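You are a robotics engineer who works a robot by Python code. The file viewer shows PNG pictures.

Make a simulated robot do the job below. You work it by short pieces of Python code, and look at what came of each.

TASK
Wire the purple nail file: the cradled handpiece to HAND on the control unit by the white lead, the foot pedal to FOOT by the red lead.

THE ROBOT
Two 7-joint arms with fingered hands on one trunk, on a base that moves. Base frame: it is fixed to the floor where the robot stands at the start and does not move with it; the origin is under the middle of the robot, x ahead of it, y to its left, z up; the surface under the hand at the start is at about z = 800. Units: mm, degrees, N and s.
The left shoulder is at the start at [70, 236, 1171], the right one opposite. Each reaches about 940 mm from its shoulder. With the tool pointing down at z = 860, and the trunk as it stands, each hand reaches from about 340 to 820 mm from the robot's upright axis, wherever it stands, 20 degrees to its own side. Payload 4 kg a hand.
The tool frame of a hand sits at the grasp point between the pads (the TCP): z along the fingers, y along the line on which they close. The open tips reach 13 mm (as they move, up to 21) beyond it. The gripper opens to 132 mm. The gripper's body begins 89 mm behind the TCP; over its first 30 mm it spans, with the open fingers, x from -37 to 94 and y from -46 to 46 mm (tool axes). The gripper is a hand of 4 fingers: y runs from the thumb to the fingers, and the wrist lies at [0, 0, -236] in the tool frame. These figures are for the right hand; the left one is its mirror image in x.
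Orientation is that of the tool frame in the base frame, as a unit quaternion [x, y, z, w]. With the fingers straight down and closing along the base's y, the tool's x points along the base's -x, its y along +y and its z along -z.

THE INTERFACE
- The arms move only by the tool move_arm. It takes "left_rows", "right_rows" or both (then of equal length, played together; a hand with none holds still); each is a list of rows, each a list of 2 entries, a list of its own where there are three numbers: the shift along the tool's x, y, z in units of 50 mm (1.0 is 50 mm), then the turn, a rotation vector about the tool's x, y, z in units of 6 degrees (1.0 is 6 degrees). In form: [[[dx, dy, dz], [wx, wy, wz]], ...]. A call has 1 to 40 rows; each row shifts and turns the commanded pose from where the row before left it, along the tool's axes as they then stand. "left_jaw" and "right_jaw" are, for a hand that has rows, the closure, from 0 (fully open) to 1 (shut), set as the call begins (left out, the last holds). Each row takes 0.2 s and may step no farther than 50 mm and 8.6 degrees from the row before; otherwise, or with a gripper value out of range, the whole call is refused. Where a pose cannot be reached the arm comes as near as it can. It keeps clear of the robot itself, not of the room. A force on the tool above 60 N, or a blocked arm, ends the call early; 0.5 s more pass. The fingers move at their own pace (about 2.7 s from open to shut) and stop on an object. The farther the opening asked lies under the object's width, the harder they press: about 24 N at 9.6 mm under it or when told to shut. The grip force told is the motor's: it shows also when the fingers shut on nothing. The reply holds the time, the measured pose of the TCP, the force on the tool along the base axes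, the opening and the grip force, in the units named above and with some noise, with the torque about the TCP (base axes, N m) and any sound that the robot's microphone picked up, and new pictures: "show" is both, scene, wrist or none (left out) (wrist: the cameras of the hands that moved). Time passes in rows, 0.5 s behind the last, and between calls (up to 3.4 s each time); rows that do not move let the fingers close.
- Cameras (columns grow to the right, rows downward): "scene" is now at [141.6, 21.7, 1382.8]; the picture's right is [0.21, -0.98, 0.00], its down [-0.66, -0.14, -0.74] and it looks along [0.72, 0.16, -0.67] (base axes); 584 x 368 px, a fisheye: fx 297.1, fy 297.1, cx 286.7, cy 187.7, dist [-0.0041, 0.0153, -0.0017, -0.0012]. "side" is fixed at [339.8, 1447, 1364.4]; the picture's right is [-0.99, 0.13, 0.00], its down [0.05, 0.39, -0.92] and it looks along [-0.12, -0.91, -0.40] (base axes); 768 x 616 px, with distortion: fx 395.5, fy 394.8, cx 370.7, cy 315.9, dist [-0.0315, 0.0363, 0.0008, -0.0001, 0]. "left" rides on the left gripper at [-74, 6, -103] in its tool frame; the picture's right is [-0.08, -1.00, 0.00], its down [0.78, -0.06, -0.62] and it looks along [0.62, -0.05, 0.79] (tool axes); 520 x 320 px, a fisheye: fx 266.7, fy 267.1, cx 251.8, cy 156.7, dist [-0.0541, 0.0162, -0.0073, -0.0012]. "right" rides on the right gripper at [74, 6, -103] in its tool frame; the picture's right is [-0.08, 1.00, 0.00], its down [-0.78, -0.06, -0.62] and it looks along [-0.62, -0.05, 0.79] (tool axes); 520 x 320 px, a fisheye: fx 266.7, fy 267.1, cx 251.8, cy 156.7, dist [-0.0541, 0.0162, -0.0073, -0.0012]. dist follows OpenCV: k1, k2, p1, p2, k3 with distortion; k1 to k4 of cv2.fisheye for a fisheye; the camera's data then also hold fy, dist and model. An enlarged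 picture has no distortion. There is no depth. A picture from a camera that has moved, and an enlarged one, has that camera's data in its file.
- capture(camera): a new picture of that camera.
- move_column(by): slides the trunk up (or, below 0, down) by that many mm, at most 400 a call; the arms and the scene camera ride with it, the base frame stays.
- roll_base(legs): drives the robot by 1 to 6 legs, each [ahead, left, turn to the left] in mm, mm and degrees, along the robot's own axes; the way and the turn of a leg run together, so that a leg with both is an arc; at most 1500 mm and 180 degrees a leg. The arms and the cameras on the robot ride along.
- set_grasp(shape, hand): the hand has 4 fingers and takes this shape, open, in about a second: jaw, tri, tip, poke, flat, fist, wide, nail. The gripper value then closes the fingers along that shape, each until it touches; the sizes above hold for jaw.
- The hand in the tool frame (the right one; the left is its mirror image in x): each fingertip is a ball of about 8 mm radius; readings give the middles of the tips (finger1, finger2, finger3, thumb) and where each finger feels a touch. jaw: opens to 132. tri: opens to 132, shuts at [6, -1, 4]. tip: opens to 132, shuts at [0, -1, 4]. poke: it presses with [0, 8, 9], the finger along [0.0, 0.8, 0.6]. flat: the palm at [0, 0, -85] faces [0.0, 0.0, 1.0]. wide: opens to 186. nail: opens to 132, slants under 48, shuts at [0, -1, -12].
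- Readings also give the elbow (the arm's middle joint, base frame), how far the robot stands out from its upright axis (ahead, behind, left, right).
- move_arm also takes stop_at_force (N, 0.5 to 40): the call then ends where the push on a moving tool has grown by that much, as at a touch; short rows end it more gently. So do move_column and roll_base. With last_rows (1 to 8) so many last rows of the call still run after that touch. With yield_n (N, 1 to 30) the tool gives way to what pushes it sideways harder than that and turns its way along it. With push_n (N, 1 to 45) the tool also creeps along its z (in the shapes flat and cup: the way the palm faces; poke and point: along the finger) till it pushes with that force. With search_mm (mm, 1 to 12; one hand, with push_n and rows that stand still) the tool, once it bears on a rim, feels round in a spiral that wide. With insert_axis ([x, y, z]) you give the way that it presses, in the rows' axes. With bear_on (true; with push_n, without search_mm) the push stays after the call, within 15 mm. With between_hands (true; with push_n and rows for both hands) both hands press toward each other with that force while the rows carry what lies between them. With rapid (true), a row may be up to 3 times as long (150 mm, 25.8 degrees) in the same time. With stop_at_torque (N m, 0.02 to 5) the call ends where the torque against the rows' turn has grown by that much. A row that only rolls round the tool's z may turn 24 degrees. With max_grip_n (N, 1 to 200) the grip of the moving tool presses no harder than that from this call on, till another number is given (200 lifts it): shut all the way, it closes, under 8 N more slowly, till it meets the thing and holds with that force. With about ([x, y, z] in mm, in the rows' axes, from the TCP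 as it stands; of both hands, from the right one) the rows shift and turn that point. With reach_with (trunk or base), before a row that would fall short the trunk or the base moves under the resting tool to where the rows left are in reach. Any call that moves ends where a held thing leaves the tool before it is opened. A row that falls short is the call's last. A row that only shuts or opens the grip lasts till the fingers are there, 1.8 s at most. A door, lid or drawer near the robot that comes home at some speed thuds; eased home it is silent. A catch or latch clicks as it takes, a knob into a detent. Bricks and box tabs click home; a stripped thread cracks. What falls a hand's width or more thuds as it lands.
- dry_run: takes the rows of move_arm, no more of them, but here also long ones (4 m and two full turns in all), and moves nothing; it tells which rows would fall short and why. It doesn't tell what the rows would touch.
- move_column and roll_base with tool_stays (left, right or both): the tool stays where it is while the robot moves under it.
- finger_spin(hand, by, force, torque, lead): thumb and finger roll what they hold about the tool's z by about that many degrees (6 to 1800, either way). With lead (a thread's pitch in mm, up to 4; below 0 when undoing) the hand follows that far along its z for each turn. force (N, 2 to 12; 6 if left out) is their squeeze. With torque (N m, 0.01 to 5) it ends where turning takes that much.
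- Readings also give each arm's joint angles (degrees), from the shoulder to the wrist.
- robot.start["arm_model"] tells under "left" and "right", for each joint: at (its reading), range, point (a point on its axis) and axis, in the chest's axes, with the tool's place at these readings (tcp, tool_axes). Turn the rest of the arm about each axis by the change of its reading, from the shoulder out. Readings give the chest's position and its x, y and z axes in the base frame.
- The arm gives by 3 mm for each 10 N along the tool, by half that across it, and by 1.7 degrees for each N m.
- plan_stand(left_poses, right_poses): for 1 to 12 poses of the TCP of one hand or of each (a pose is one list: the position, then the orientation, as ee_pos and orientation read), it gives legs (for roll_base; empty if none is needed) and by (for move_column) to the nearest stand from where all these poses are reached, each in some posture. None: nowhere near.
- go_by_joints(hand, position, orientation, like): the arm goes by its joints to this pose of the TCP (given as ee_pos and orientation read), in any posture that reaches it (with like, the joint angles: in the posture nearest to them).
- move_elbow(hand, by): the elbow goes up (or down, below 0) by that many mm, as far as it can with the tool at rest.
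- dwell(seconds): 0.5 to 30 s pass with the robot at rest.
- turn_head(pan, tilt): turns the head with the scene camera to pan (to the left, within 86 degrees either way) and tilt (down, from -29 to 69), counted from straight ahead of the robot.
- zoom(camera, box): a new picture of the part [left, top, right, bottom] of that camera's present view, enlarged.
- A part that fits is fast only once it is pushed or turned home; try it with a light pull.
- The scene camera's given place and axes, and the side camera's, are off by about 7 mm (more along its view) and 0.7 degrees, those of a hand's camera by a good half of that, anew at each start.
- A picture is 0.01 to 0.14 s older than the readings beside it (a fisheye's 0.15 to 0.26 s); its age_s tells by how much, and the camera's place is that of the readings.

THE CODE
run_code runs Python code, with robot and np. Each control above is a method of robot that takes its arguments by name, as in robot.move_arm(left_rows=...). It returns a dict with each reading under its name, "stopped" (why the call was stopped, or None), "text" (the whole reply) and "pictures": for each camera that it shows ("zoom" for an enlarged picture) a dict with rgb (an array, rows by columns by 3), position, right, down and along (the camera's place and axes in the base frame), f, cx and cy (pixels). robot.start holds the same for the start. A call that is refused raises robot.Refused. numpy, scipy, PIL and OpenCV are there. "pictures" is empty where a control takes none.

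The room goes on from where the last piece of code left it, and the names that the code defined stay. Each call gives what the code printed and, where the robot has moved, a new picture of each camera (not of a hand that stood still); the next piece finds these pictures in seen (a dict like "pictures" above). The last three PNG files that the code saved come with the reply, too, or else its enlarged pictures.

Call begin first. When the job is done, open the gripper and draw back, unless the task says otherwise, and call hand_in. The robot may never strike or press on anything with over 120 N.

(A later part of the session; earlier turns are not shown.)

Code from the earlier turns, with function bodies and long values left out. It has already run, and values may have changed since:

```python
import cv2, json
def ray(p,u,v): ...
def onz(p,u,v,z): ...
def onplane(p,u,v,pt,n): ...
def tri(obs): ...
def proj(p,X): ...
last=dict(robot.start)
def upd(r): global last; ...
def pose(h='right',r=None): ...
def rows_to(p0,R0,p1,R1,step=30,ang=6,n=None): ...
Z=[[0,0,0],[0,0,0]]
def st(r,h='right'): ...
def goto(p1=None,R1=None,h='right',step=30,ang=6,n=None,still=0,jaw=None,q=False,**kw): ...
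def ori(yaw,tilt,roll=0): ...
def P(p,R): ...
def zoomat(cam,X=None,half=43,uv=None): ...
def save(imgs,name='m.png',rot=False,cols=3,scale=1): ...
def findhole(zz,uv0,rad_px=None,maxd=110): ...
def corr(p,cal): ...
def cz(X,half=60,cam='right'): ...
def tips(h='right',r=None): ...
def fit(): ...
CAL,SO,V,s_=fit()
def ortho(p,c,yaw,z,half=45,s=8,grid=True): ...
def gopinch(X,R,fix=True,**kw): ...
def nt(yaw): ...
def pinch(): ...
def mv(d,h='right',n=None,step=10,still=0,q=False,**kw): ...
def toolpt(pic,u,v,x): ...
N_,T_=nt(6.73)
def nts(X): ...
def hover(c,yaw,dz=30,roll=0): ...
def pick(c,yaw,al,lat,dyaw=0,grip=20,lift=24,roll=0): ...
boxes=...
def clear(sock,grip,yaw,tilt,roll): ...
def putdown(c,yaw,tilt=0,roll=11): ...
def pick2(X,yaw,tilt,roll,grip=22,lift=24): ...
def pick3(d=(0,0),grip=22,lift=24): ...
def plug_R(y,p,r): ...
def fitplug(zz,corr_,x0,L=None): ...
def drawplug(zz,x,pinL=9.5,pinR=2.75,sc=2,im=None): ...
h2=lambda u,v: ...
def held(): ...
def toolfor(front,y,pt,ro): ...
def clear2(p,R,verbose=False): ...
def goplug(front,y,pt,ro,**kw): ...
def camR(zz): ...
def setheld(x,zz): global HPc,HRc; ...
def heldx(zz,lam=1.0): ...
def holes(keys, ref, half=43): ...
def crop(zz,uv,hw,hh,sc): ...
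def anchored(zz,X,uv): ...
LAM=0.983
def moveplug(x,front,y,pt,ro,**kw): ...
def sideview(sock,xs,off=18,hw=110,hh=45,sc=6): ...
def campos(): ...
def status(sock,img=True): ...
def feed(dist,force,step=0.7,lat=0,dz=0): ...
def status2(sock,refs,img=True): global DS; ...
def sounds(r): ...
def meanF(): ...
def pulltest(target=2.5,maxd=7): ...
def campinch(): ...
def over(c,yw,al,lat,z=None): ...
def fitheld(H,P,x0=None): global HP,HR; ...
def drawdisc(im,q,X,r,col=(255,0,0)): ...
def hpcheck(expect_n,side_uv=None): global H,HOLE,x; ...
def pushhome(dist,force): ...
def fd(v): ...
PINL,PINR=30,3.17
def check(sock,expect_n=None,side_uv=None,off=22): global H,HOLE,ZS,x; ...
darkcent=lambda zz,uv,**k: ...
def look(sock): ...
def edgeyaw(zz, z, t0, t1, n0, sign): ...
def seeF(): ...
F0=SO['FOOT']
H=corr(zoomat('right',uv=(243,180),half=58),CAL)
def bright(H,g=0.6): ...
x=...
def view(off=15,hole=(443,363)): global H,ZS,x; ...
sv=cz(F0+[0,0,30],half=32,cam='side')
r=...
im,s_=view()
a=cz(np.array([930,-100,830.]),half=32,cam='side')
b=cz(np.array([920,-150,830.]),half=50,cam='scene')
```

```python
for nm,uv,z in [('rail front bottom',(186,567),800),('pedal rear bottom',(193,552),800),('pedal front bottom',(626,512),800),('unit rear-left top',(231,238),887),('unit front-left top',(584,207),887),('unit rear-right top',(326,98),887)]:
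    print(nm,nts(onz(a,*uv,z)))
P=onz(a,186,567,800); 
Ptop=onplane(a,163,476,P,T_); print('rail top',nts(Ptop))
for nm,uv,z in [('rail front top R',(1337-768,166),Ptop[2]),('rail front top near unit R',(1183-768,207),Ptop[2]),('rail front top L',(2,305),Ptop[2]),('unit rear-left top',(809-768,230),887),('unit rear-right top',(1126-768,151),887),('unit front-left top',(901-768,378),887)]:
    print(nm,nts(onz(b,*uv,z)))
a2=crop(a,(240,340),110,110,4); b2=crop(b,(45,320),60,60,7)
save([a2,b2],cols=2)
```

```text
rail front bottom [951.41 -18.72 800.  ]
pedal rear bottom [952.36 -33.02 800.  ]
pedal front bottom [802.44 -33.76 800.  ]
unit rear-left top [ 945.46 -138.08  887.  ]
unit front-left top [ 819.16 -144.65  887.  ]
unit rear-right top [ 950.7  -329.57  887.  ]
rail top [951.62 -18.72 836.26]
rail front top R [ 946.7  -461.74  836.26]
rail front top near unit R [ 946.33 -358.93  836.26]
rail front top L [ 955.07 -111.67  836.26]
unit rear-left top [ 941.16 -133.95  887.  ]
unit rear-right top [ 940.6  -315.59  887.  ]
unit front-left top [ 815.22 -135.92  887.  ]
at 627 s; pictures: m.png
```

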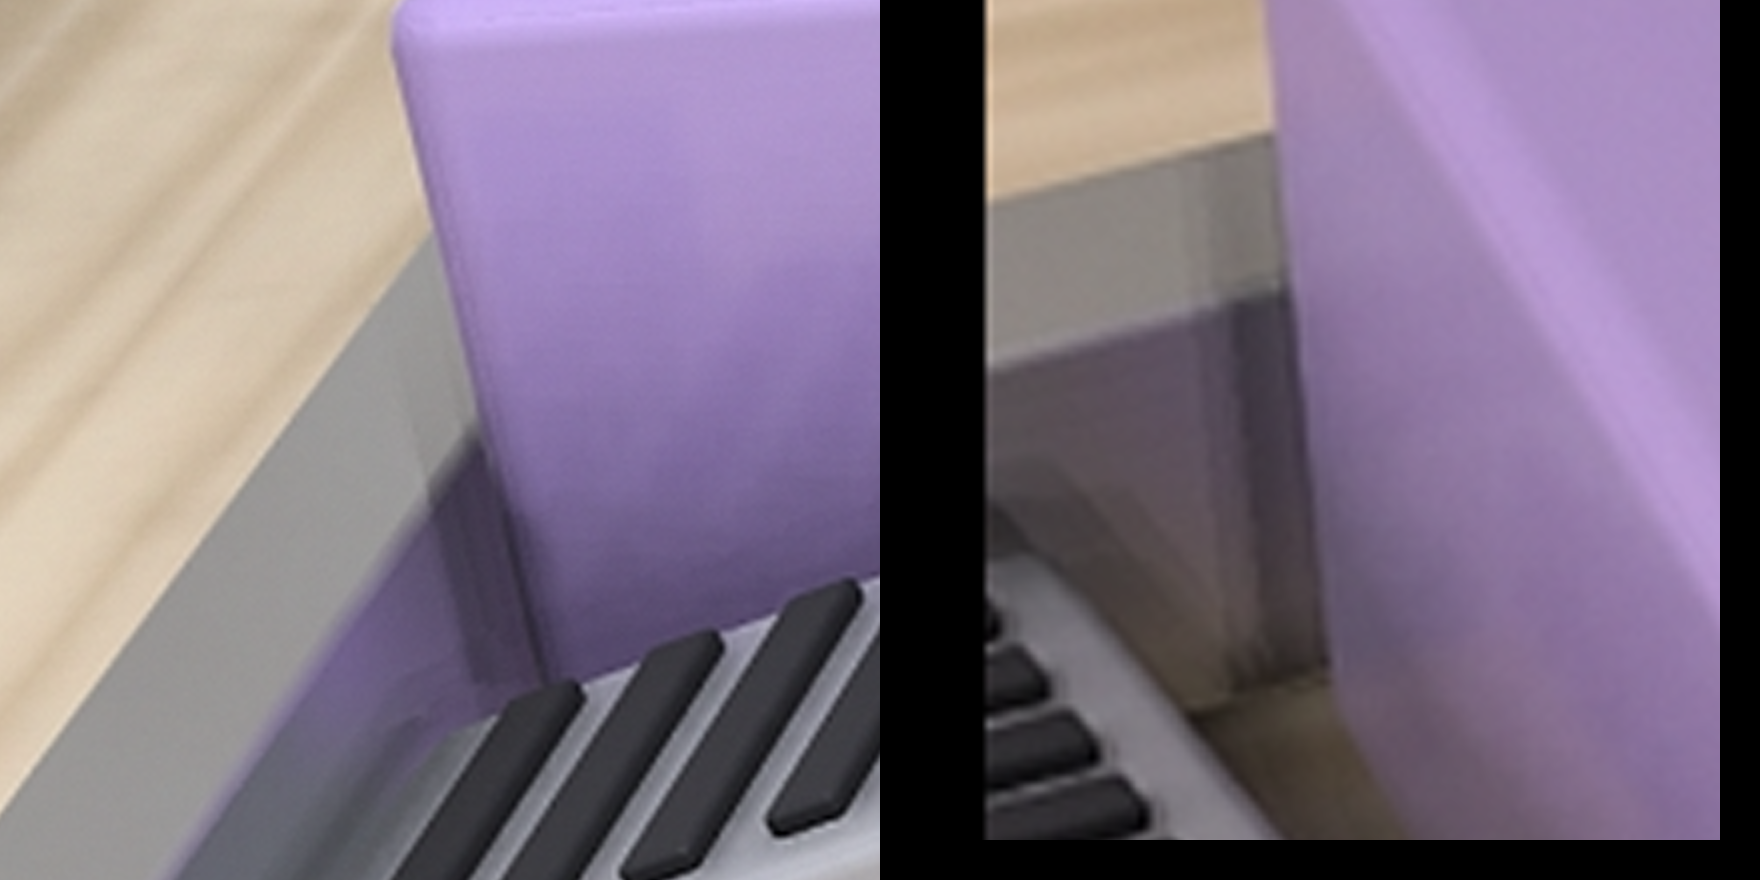

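```python
F=meanF(); n_start=nts(pose()[0])[0]
for k in range(8):
    lat=float(np.clip(F[1]*0.12,-0.4,0.4)); dz=float(np.clip(F[2]*0.12,-0.4,0.4))
    r=feed(3,12,step=0.7,lat=lat,dz=dz); sd=sounds(r); F=meanF(); print(k,F,sd,sounds(last),nts(pose()[0]))
    if sd or 'heard' in last or F[0]<-19 or r['stopped'] or nts(pose()[0])[0]-n_start>9: break
F1=F0.copy()
def view2():
    global H,x
    H=corr(zoomat('right',uv=(243,180),half=58),CAL); x=heldx(H,LAM)
    print(nts(x[:3]-F1),x[3:],'elbow',last['right_elbow'])
    im=drawplug(H,heldx(H),pinL=27,pinR=PINR)
    ZS=cz(F1-5*N_,half=32,cam='side')
    cq=crop(ZS,proj(ZS,F1-5*N_),130,70,5)
    save([im]); save([cq['rgb']],'s.png')
view2()
```

```text
t 628.6 stop None pos [ 825.1 -154.2  837.2] q [-0.022, 0.888, 0.451, 0.089] F [-11.6, -3.8, 2.6] open 5.2 gf 21.5
0 [-11.26  -2.15   0.83] {} {} [ 801.44 -249.84  837.2 ]
t 630.4 stop None pos [ 827.2 -153.9  837.3] q [-0.022, 0.888, 0.45, 0.089] F [-9.3, -3.7, 0.0] open 5.0 gf 22.4
1 [-10.01  -2.77   0.31] {} {} [ 803.56 -249.79  837.3 ]
t 632.4 stop None pos [ 831.7 -153.2  837.5] q [-0.022, 0.888, 0.451, 0.09] F [-10.8, -3.3, 0.2] open 5.0 gf 22.1
['heard: snap']
2 [-10.31  -2.35  -0.01] {'heard': 'snap'} {'heard': 'snap'} [ 808.11 -249.62  837.4 ]
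[16.93  0.75 -1.97] [ 6.67  0.04 53.21] elbow [487.3, -347.3, 1146.2]
at 633 s; pictures: scene, right, side, m.png, s.png
```

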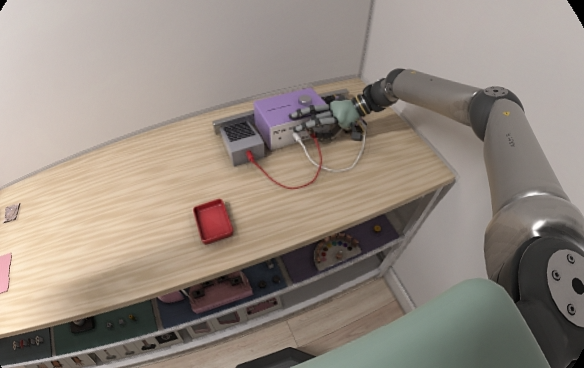

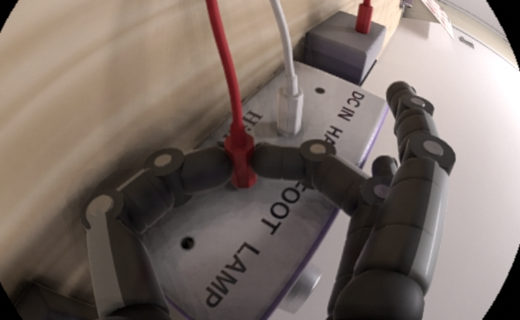

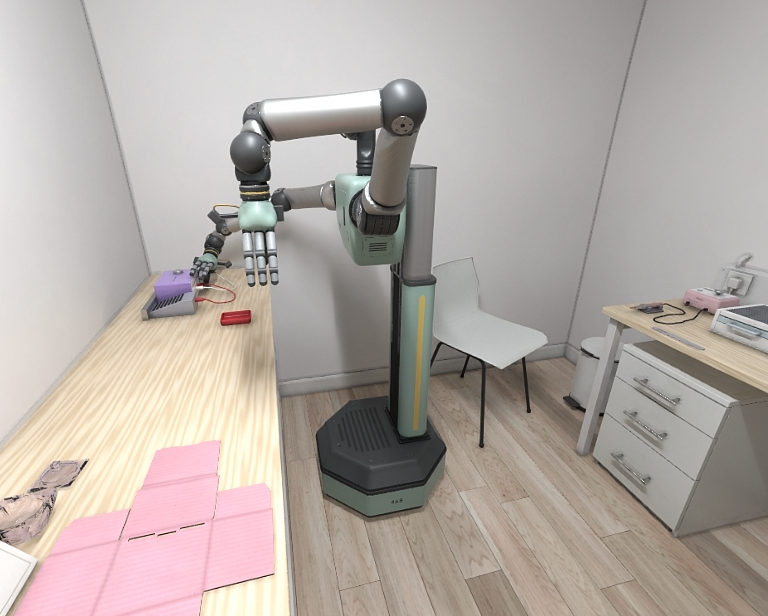

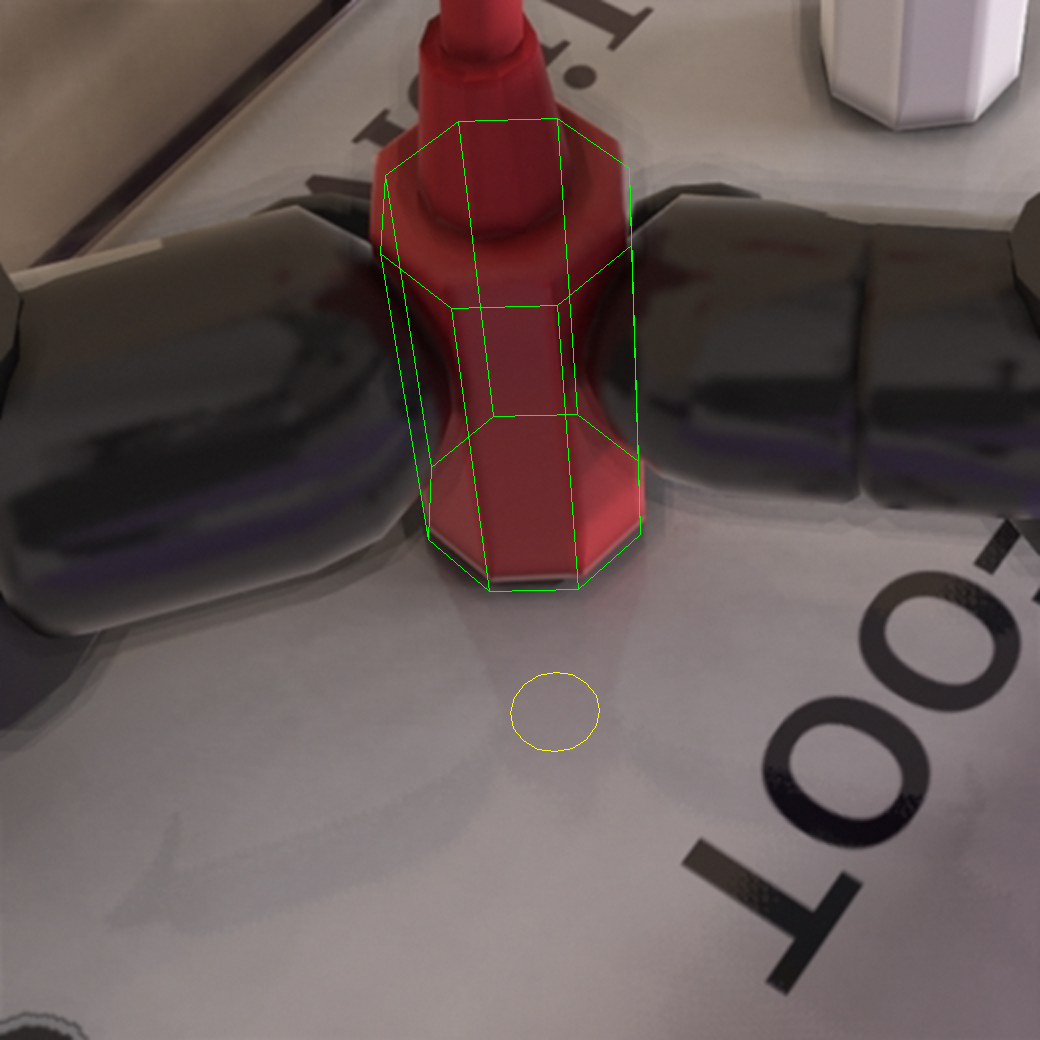

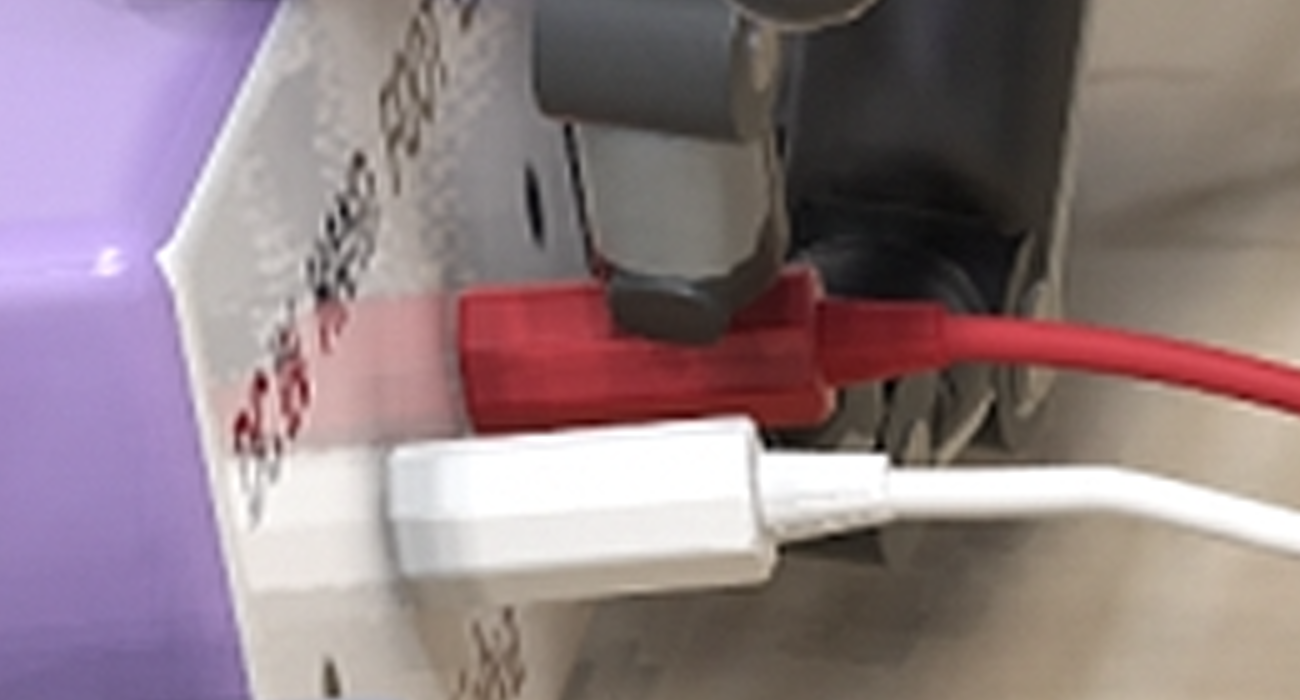

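```python
last.pop('heard',None)
r=feed(2.5,7,step=0.5,lat=-0.3); print(meanF(),sounds(r),nts(pose()[0]))
ZS=cz(F1-5*N_,half=32,cam='side'); c1=crop(ZS,proj(ZS,F1-5*N_),130,45,5)
F=pulltest(3.5,9); print(nts(pose()[0]))
ZS=cz(F1-5*N_,half=32,cam='side'); c2=crop(ZS,proj(ZS,F1-5*N_),130,45,5)
H=corr(zoomat('right',uv=(243,180),half=58),CAL)
save([H],scale=2); save([c1,c2],'s.png',cols=1)
```

```text
t 634.4 stop None pos [ 832.4 -153.5  838.7] q [-0.022, 0.888, 0.451, 0.089] F [-12.8, -2.6, 0.0] open 5.0 gf 21.9
[-13.85  -1.7    1.29] {} [ 808.79 -249.9   838.7 ]
1.2 [-10.75  -1.63   0.51] {}
2.4 [-7.81 -2.15 -0.13] {}
3.6 [-5.18 -2.18 -0.46] {}
4.8 [-1.87 -1.53 -0.45] {}
5.7 [ 1.31 -1.57  0.19] {}
6.1 [ 1.98 -1.55 -0.14] {}
6.4 [ 4.27 -1.12 -1.72] {}
[ 808.99 -250.73  837.7 ]
at 644 s; pictures: scene, side, m.png, s.png
```

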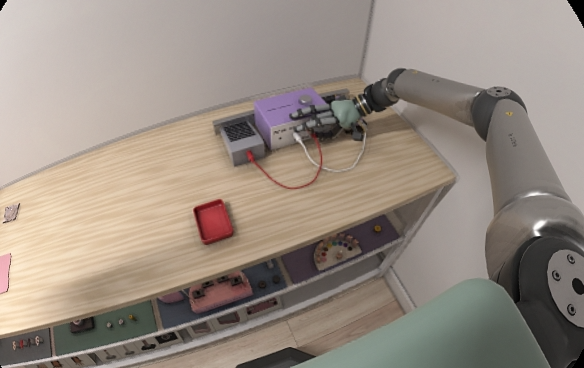

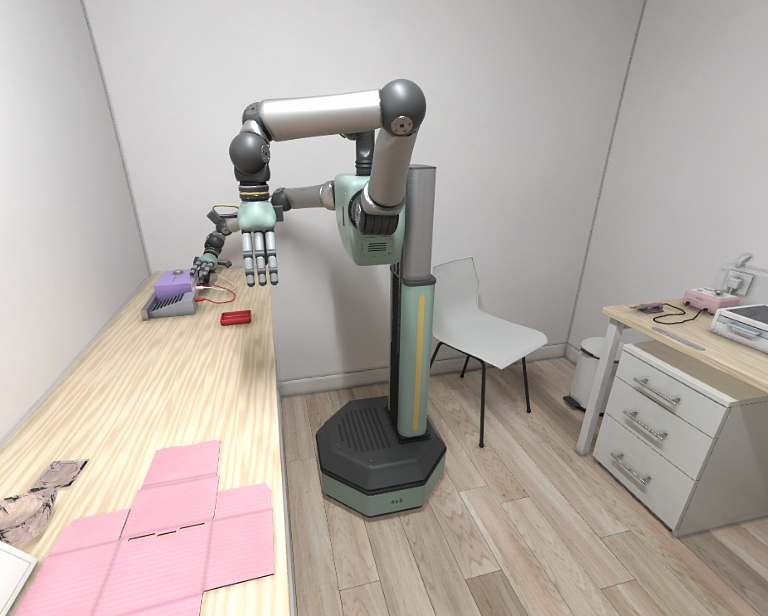

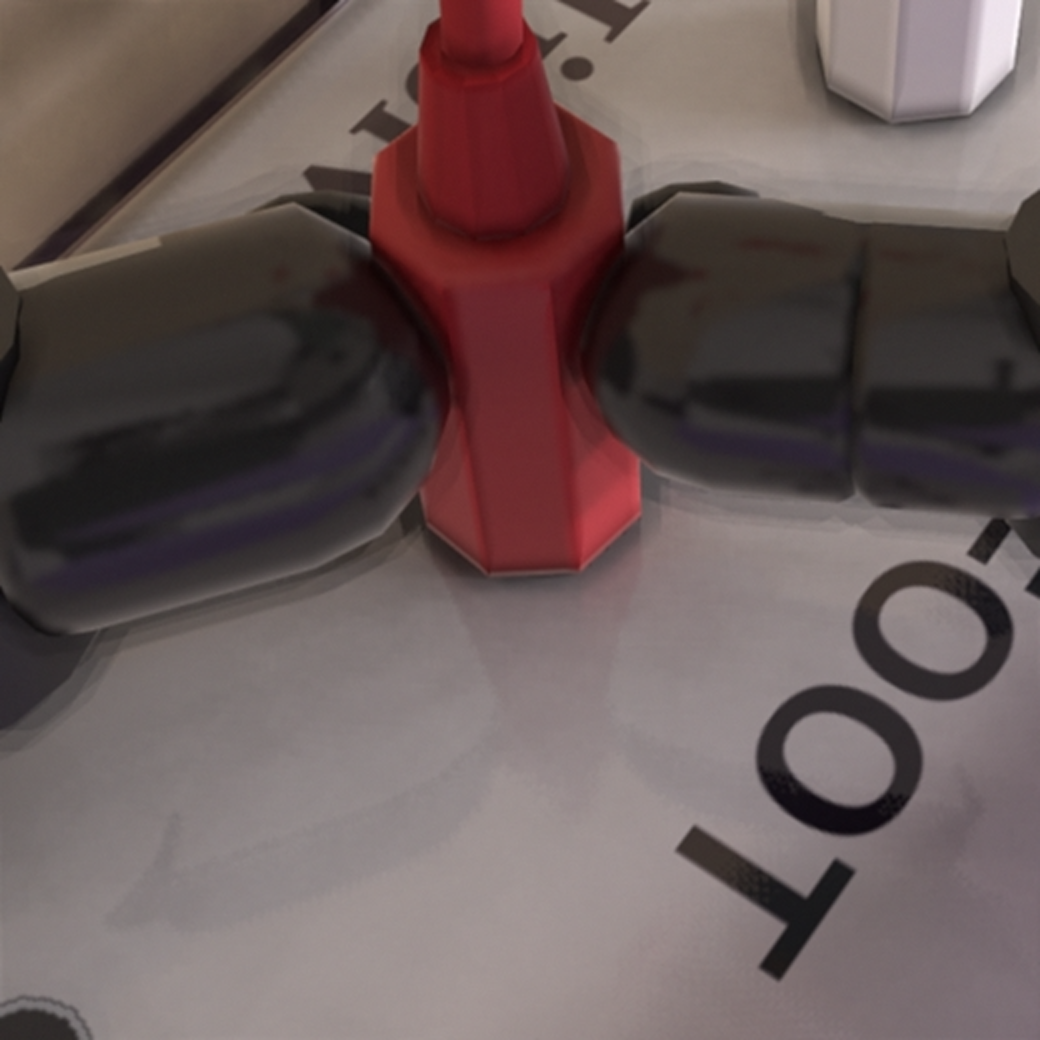

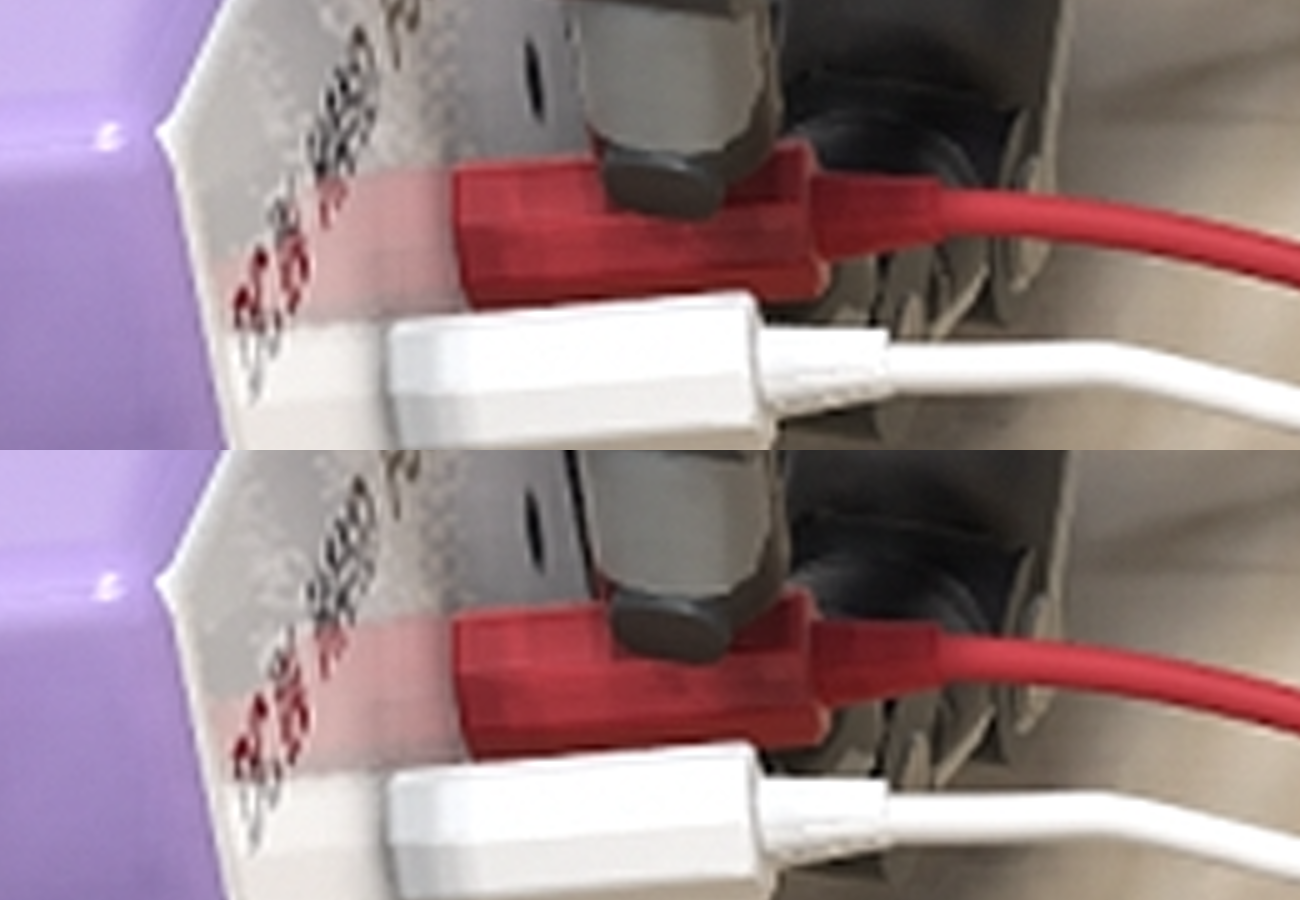

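```python
boxes['unit']=([826,-326,800],[956,-141,889.5]); boxes['knob']=([850,-300,880],[892,-258,903]); boxes['wplug']=([785,-220,834],[826,-206,847.3])
p,R=pose()
for s in [0,10,20,35]: print(s,clear2(p-R.apply([0,0,s]),R))
r=mv(1.6*N_-0.3*T_,n=2,q=True); print(meanF())
r=upd(robot.move_arm(right_rows=[Z]*6,right_jaw=0.83)); st(r); print(r['right_fingertips'],r.get('right_touch'),sounds(r))
H=corr(zoomat('right',uv=(243,180),half=70),CAL); save([H],scale=1.5)
```

```text
0 [(3.5, 'unit', 'f3'), (8.2, 'unit', 'th'), (10.0, 'table', 'th'), (10.2, 'unit', 'palm')]
10 [(9.3, 'unit', 'f3'), (10.6, 'unit', 'th'), (13.9, 'unit', 'mid'), (15.8, 'table', 'th')]
20 [(12.9, 'unit', 'th'), (15.3, 'unit', 'f3'), (16.2, 'unit', 'mid'), (21.6, 'table', 'th')]
35 [(16.5, 'unit', 'th'), (19.7, 'unit', 'mid'), (24.4, 'unit', 'f3'), (28.0, 'hp', 'th')]
[ 0.88 -0.83 -0.38]
t 647.2 stop None pos [ 832.9 -154.1  837.6] q [-0.025, 0.888, 0.45, 0.093] F [1.4, -0.2, -0.7] open 22.2 gf 0.0
[[23.7, 94.2, -5.9], [0.0, 19.5, -9.8], [-22.6, 100.1, -10.4], [0.5, -20.9, -12.8]] None {}
at 647 s; pictures: scene, right, side, m.png
```

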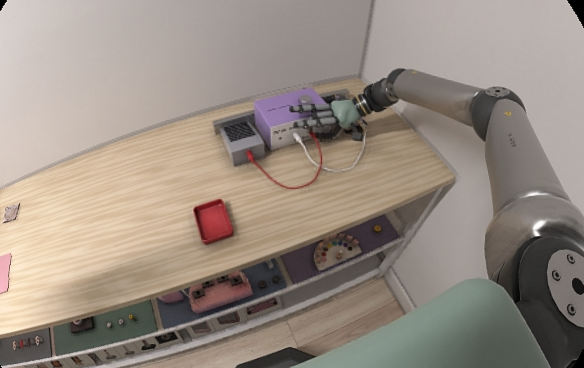

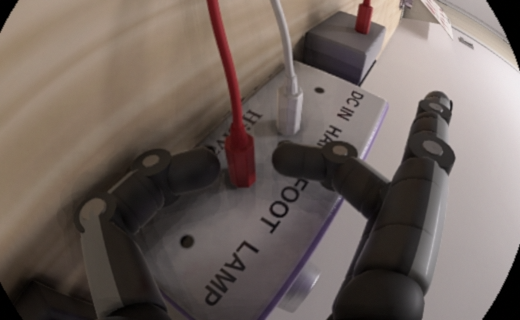

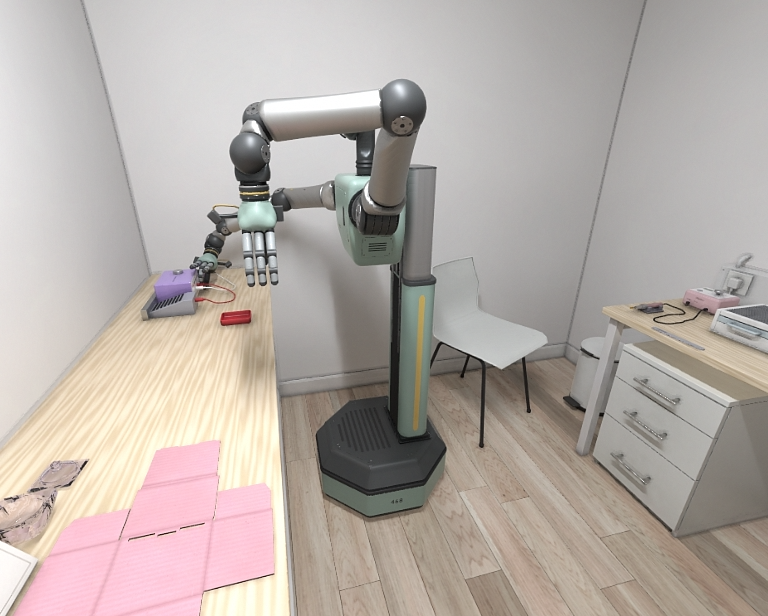

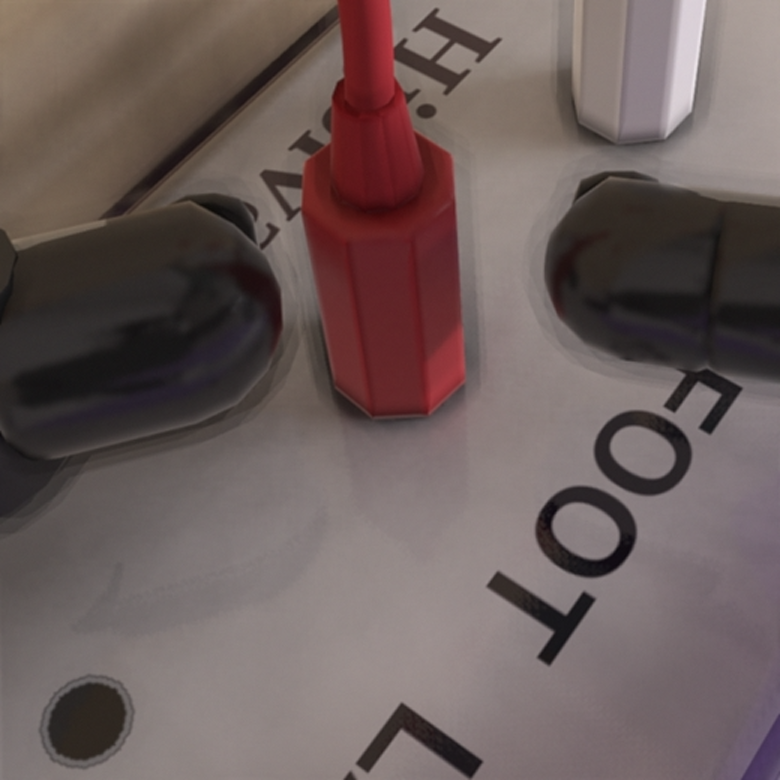

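```python
p,R=pose()
r=goto(p+R.apply([0,-1.0,-35]),R,step=4,stop_at_force=2.5); print(r['right_elbow'])
assert not r['stopped']
r=mv([0,0,55]-8*N_,step=8,stop_at_force=2.5); print(r['right_elbow'])
assert not r['stopped']
r=gopinch(775*N_-255*T_+[0,0,960],ori(6.73,-15,0),fix=False,step=10,ang=4,still=3,stop_at_force=3); print(r['right_elbow'])
upd(robot.dwell(seconds=1))
a=cz(820*N_-236*T_+[0,0,841],half=60)
b=cz(800*N_-414*T_+[0,0,841],half=43)
c=cz(800*N_-74*T_+[0,0,841],half=43)
save([c,a,b],rot=True)
```

```text
t 649.4 stop None pos [ 826.8 -182.6  859.9] q [-0.024, 0.888, 0.45, 0.093] F [0.5, 0.5, -0.2] open 22.2 gf 0.1
[476.9, -362.3, 1158.2]
t 652.1 stop None pos [ 819.5 -182.8  913. ] q [-0.025, 0.888, 0.45, 0.091] F [-0.8, 0.1, -0.3] open 22.2 gf 0.1
[461.5, -375.3, 1190.3]
t 656.2 stop None pos [ 797.9 -165.5  945.3] q [-0.057, 0.992, 0.05, -0.099] F [-0.4, 0.0, 0.8] open 22.2 gf 0.1
[555.6, -178.6, 1271.9]
at 657 s; pictures: scene, right, side, m.png
```

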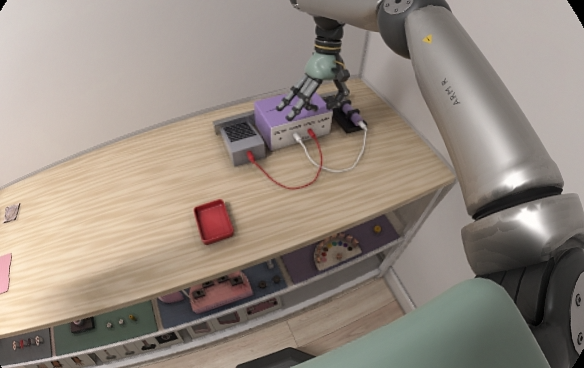

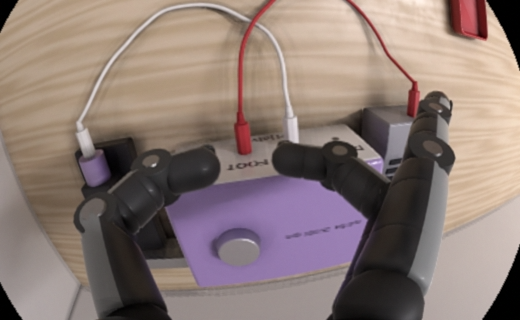

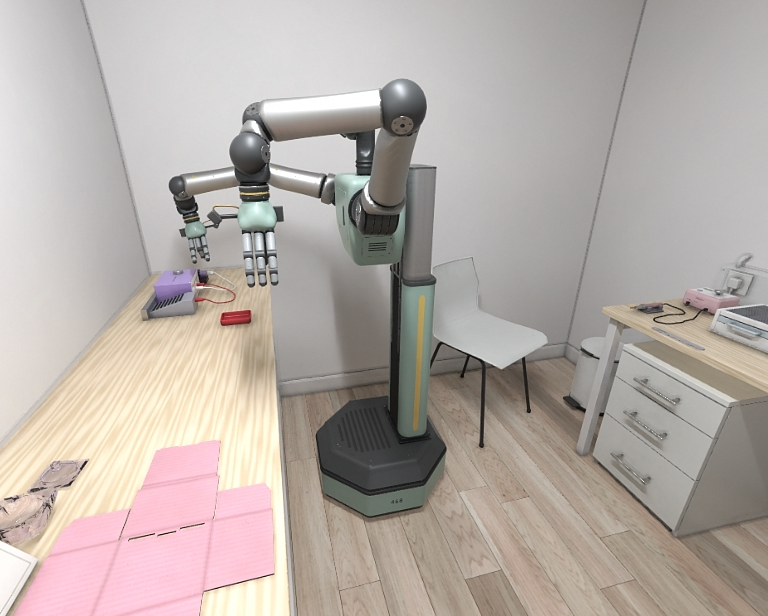

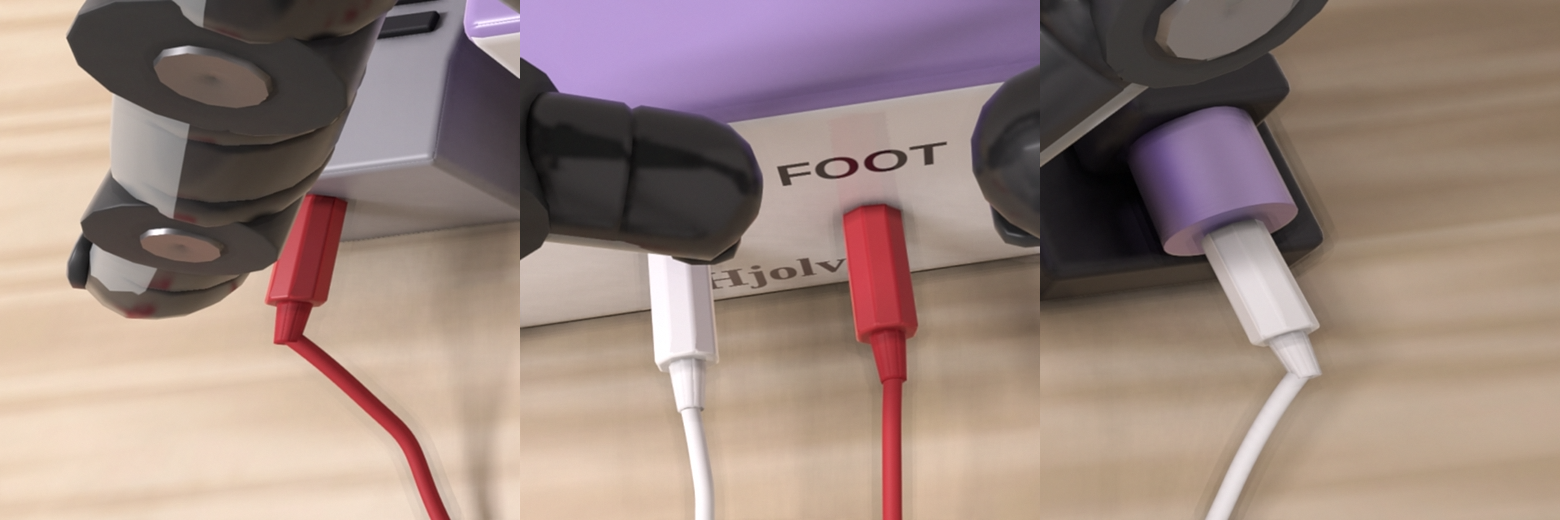

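```python
r=goto([640,-150,1010],ori(6.73,0,0),step=15,ang=4,still=1,jaw=0.0); print(r['right_elbow'])
r=upd(robot.set_grasp(shape='jaw',hand='right'))
r=upd(robot.dwell(seconds=5)); st(r); print(sounds(r))
ZS=cz(800*N_-280*T_+[0,0,841],half=32,cam='side')
hp=crop(ZS,proj(ZS,795*N_-414*T_+[0,0,841]),80,50,6)
un=crop(ZS,proj(ZS,810*N_-236*T_+[0,0,841]),80,50,6)
pd=crop(ZS,proj(ZS,790*N_-74*T_+[0,0,841]),80,50,6)
save([hp,un,pd,cv2.resize(ZS['rgb'],(748,600))],'s.png',cols=2)
h_=cz(800*N_-250*T_+[0,0,830],half=150)
save([h_],'m.png',rot=True,scale=2)
```

```text
t 660.8 stop None pos [ 640.2 -149.5 1008.9] q [-0.055, 0.998, 0.002, -0.002] F [1.0, -0.6, -0.5] open 132.1 gf 0.1
[430.9, -352.2, 1351.4]
t 666.7 stop None pos [ 640.1 -149.5 1008.9] q [-0.055, 0.998, 0.002, -0.002] F [-0.1, 0.3, -0.3] open 130.7 gf 0.1
{}
at 667 s; pictures: scene, right, side, s.png, m.png
```

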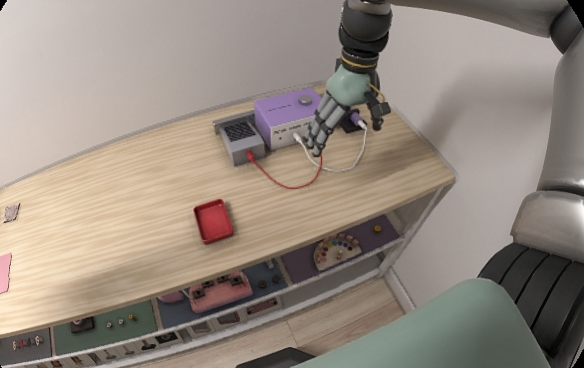

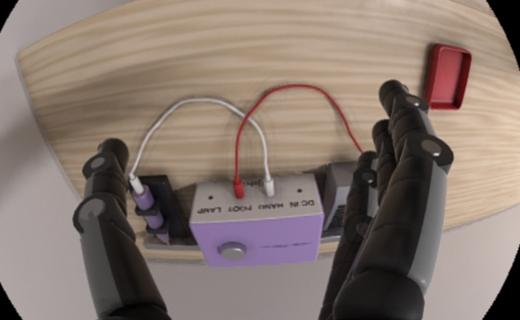

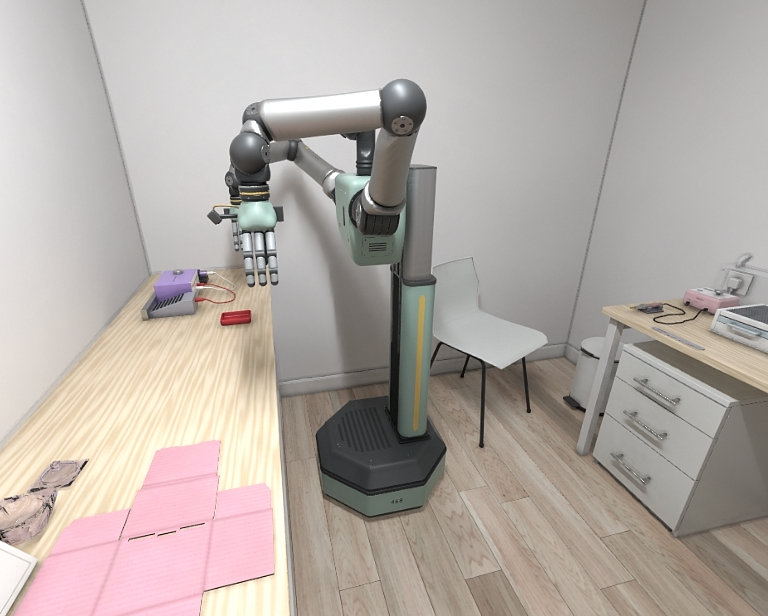

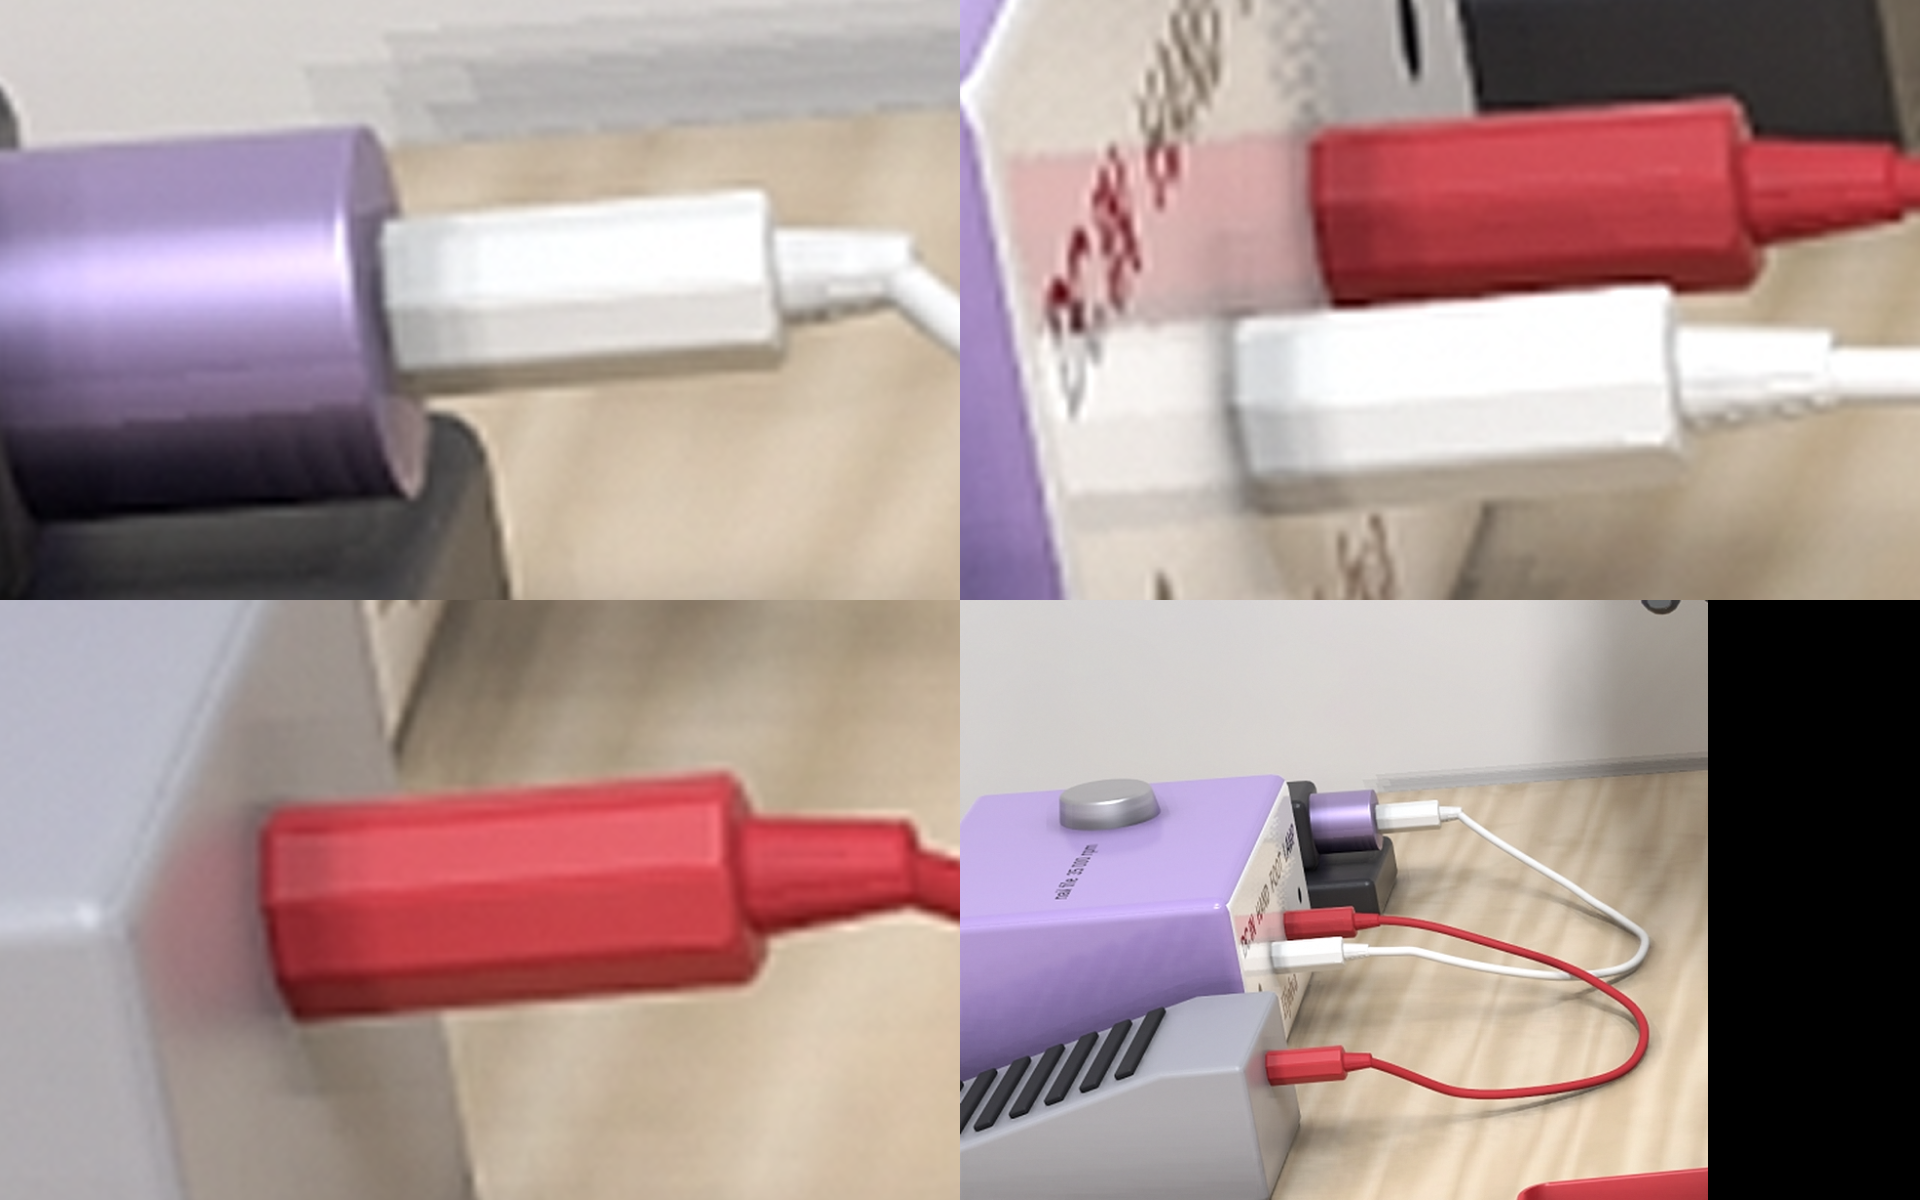

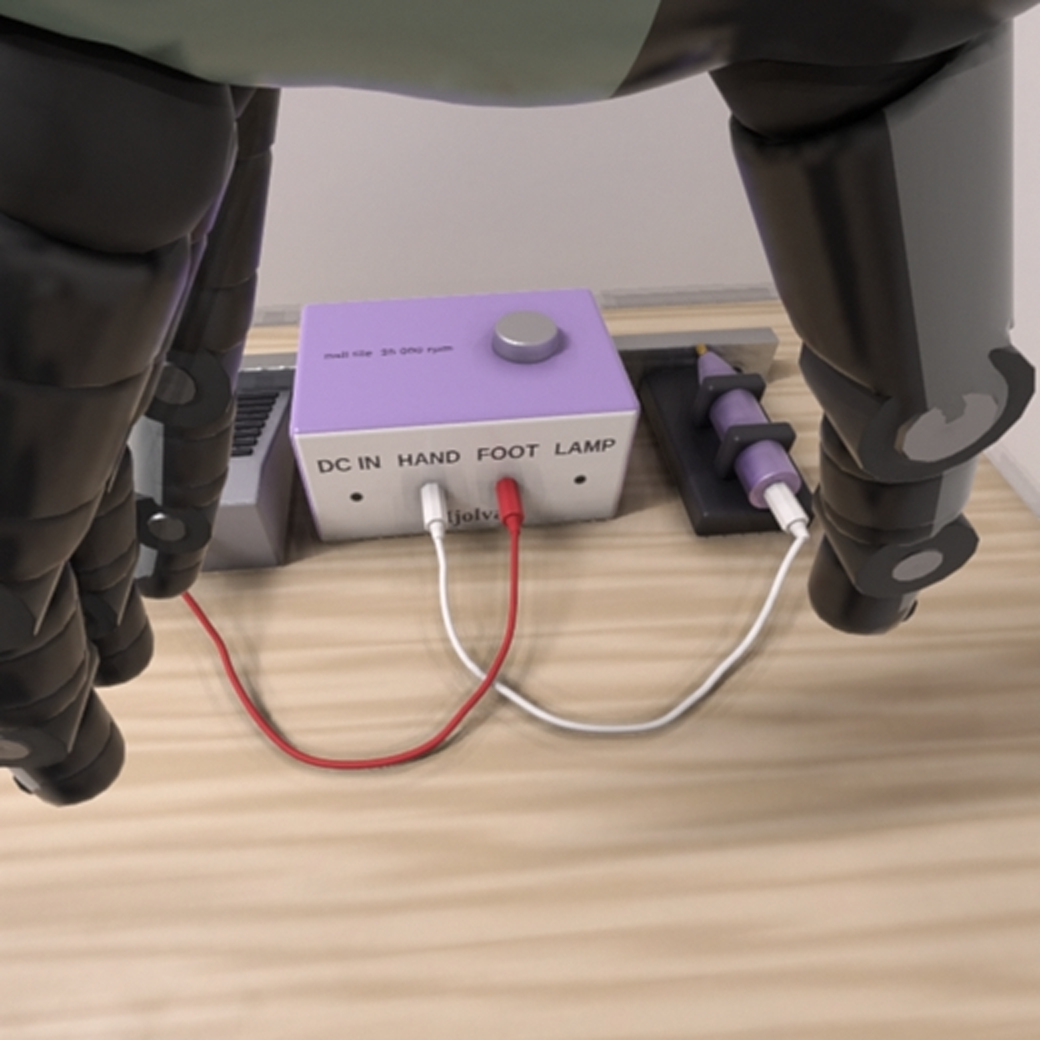

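```python
def camover(X,h=165,tilt=-18):
    R=ori(6.73,tilt,0); p=np.array(X)+[0,0,h]-R.apply([74,6,-103.])
    return p,R
Xh=805.5*N_-414*T_+[0,0,841]
p,R=camover(Xh,h=190); print(p,nts(p),p+R.apply([0,0,-236]),p+R.apply([0,-85,0]))
p0,R0=pose()
print(robot.dry_run(right_rows=rows_to(p0,R0,p,R,30,6,None))['text'][:400])
Xu=827*N_-213*T_+[0,0,841]
pu,Ru=camover(Xu-1.5*N_,h=215); print(pu,nts(pu))
```

```text
[ 887.45 -318.19  910.17] [ 844.05 -420.    910.17] [ 959.88 -309.64 1134.62] [ 897.41 -402.61  910.17]
right hand would fall short: row 7, 8, 9, 10, 11 (row 7: joint 3, 5 at its end (1 is at the shoulder); short by 11.0 mm and 1.0 degrees; no clear posture reaches the last pose from here; it does with the base 200.0 mm ahead and 0.0 to the left; it does with the tool turned by [4.0, -30.0, 0.0] degrees about the base axes; with reach_with the robot looks for a place from which the rows are in reach
[ 883.76 -116.23  935.17] [ 864.05 -219.    935.17]
at 667 s; pictures: scene, side
```

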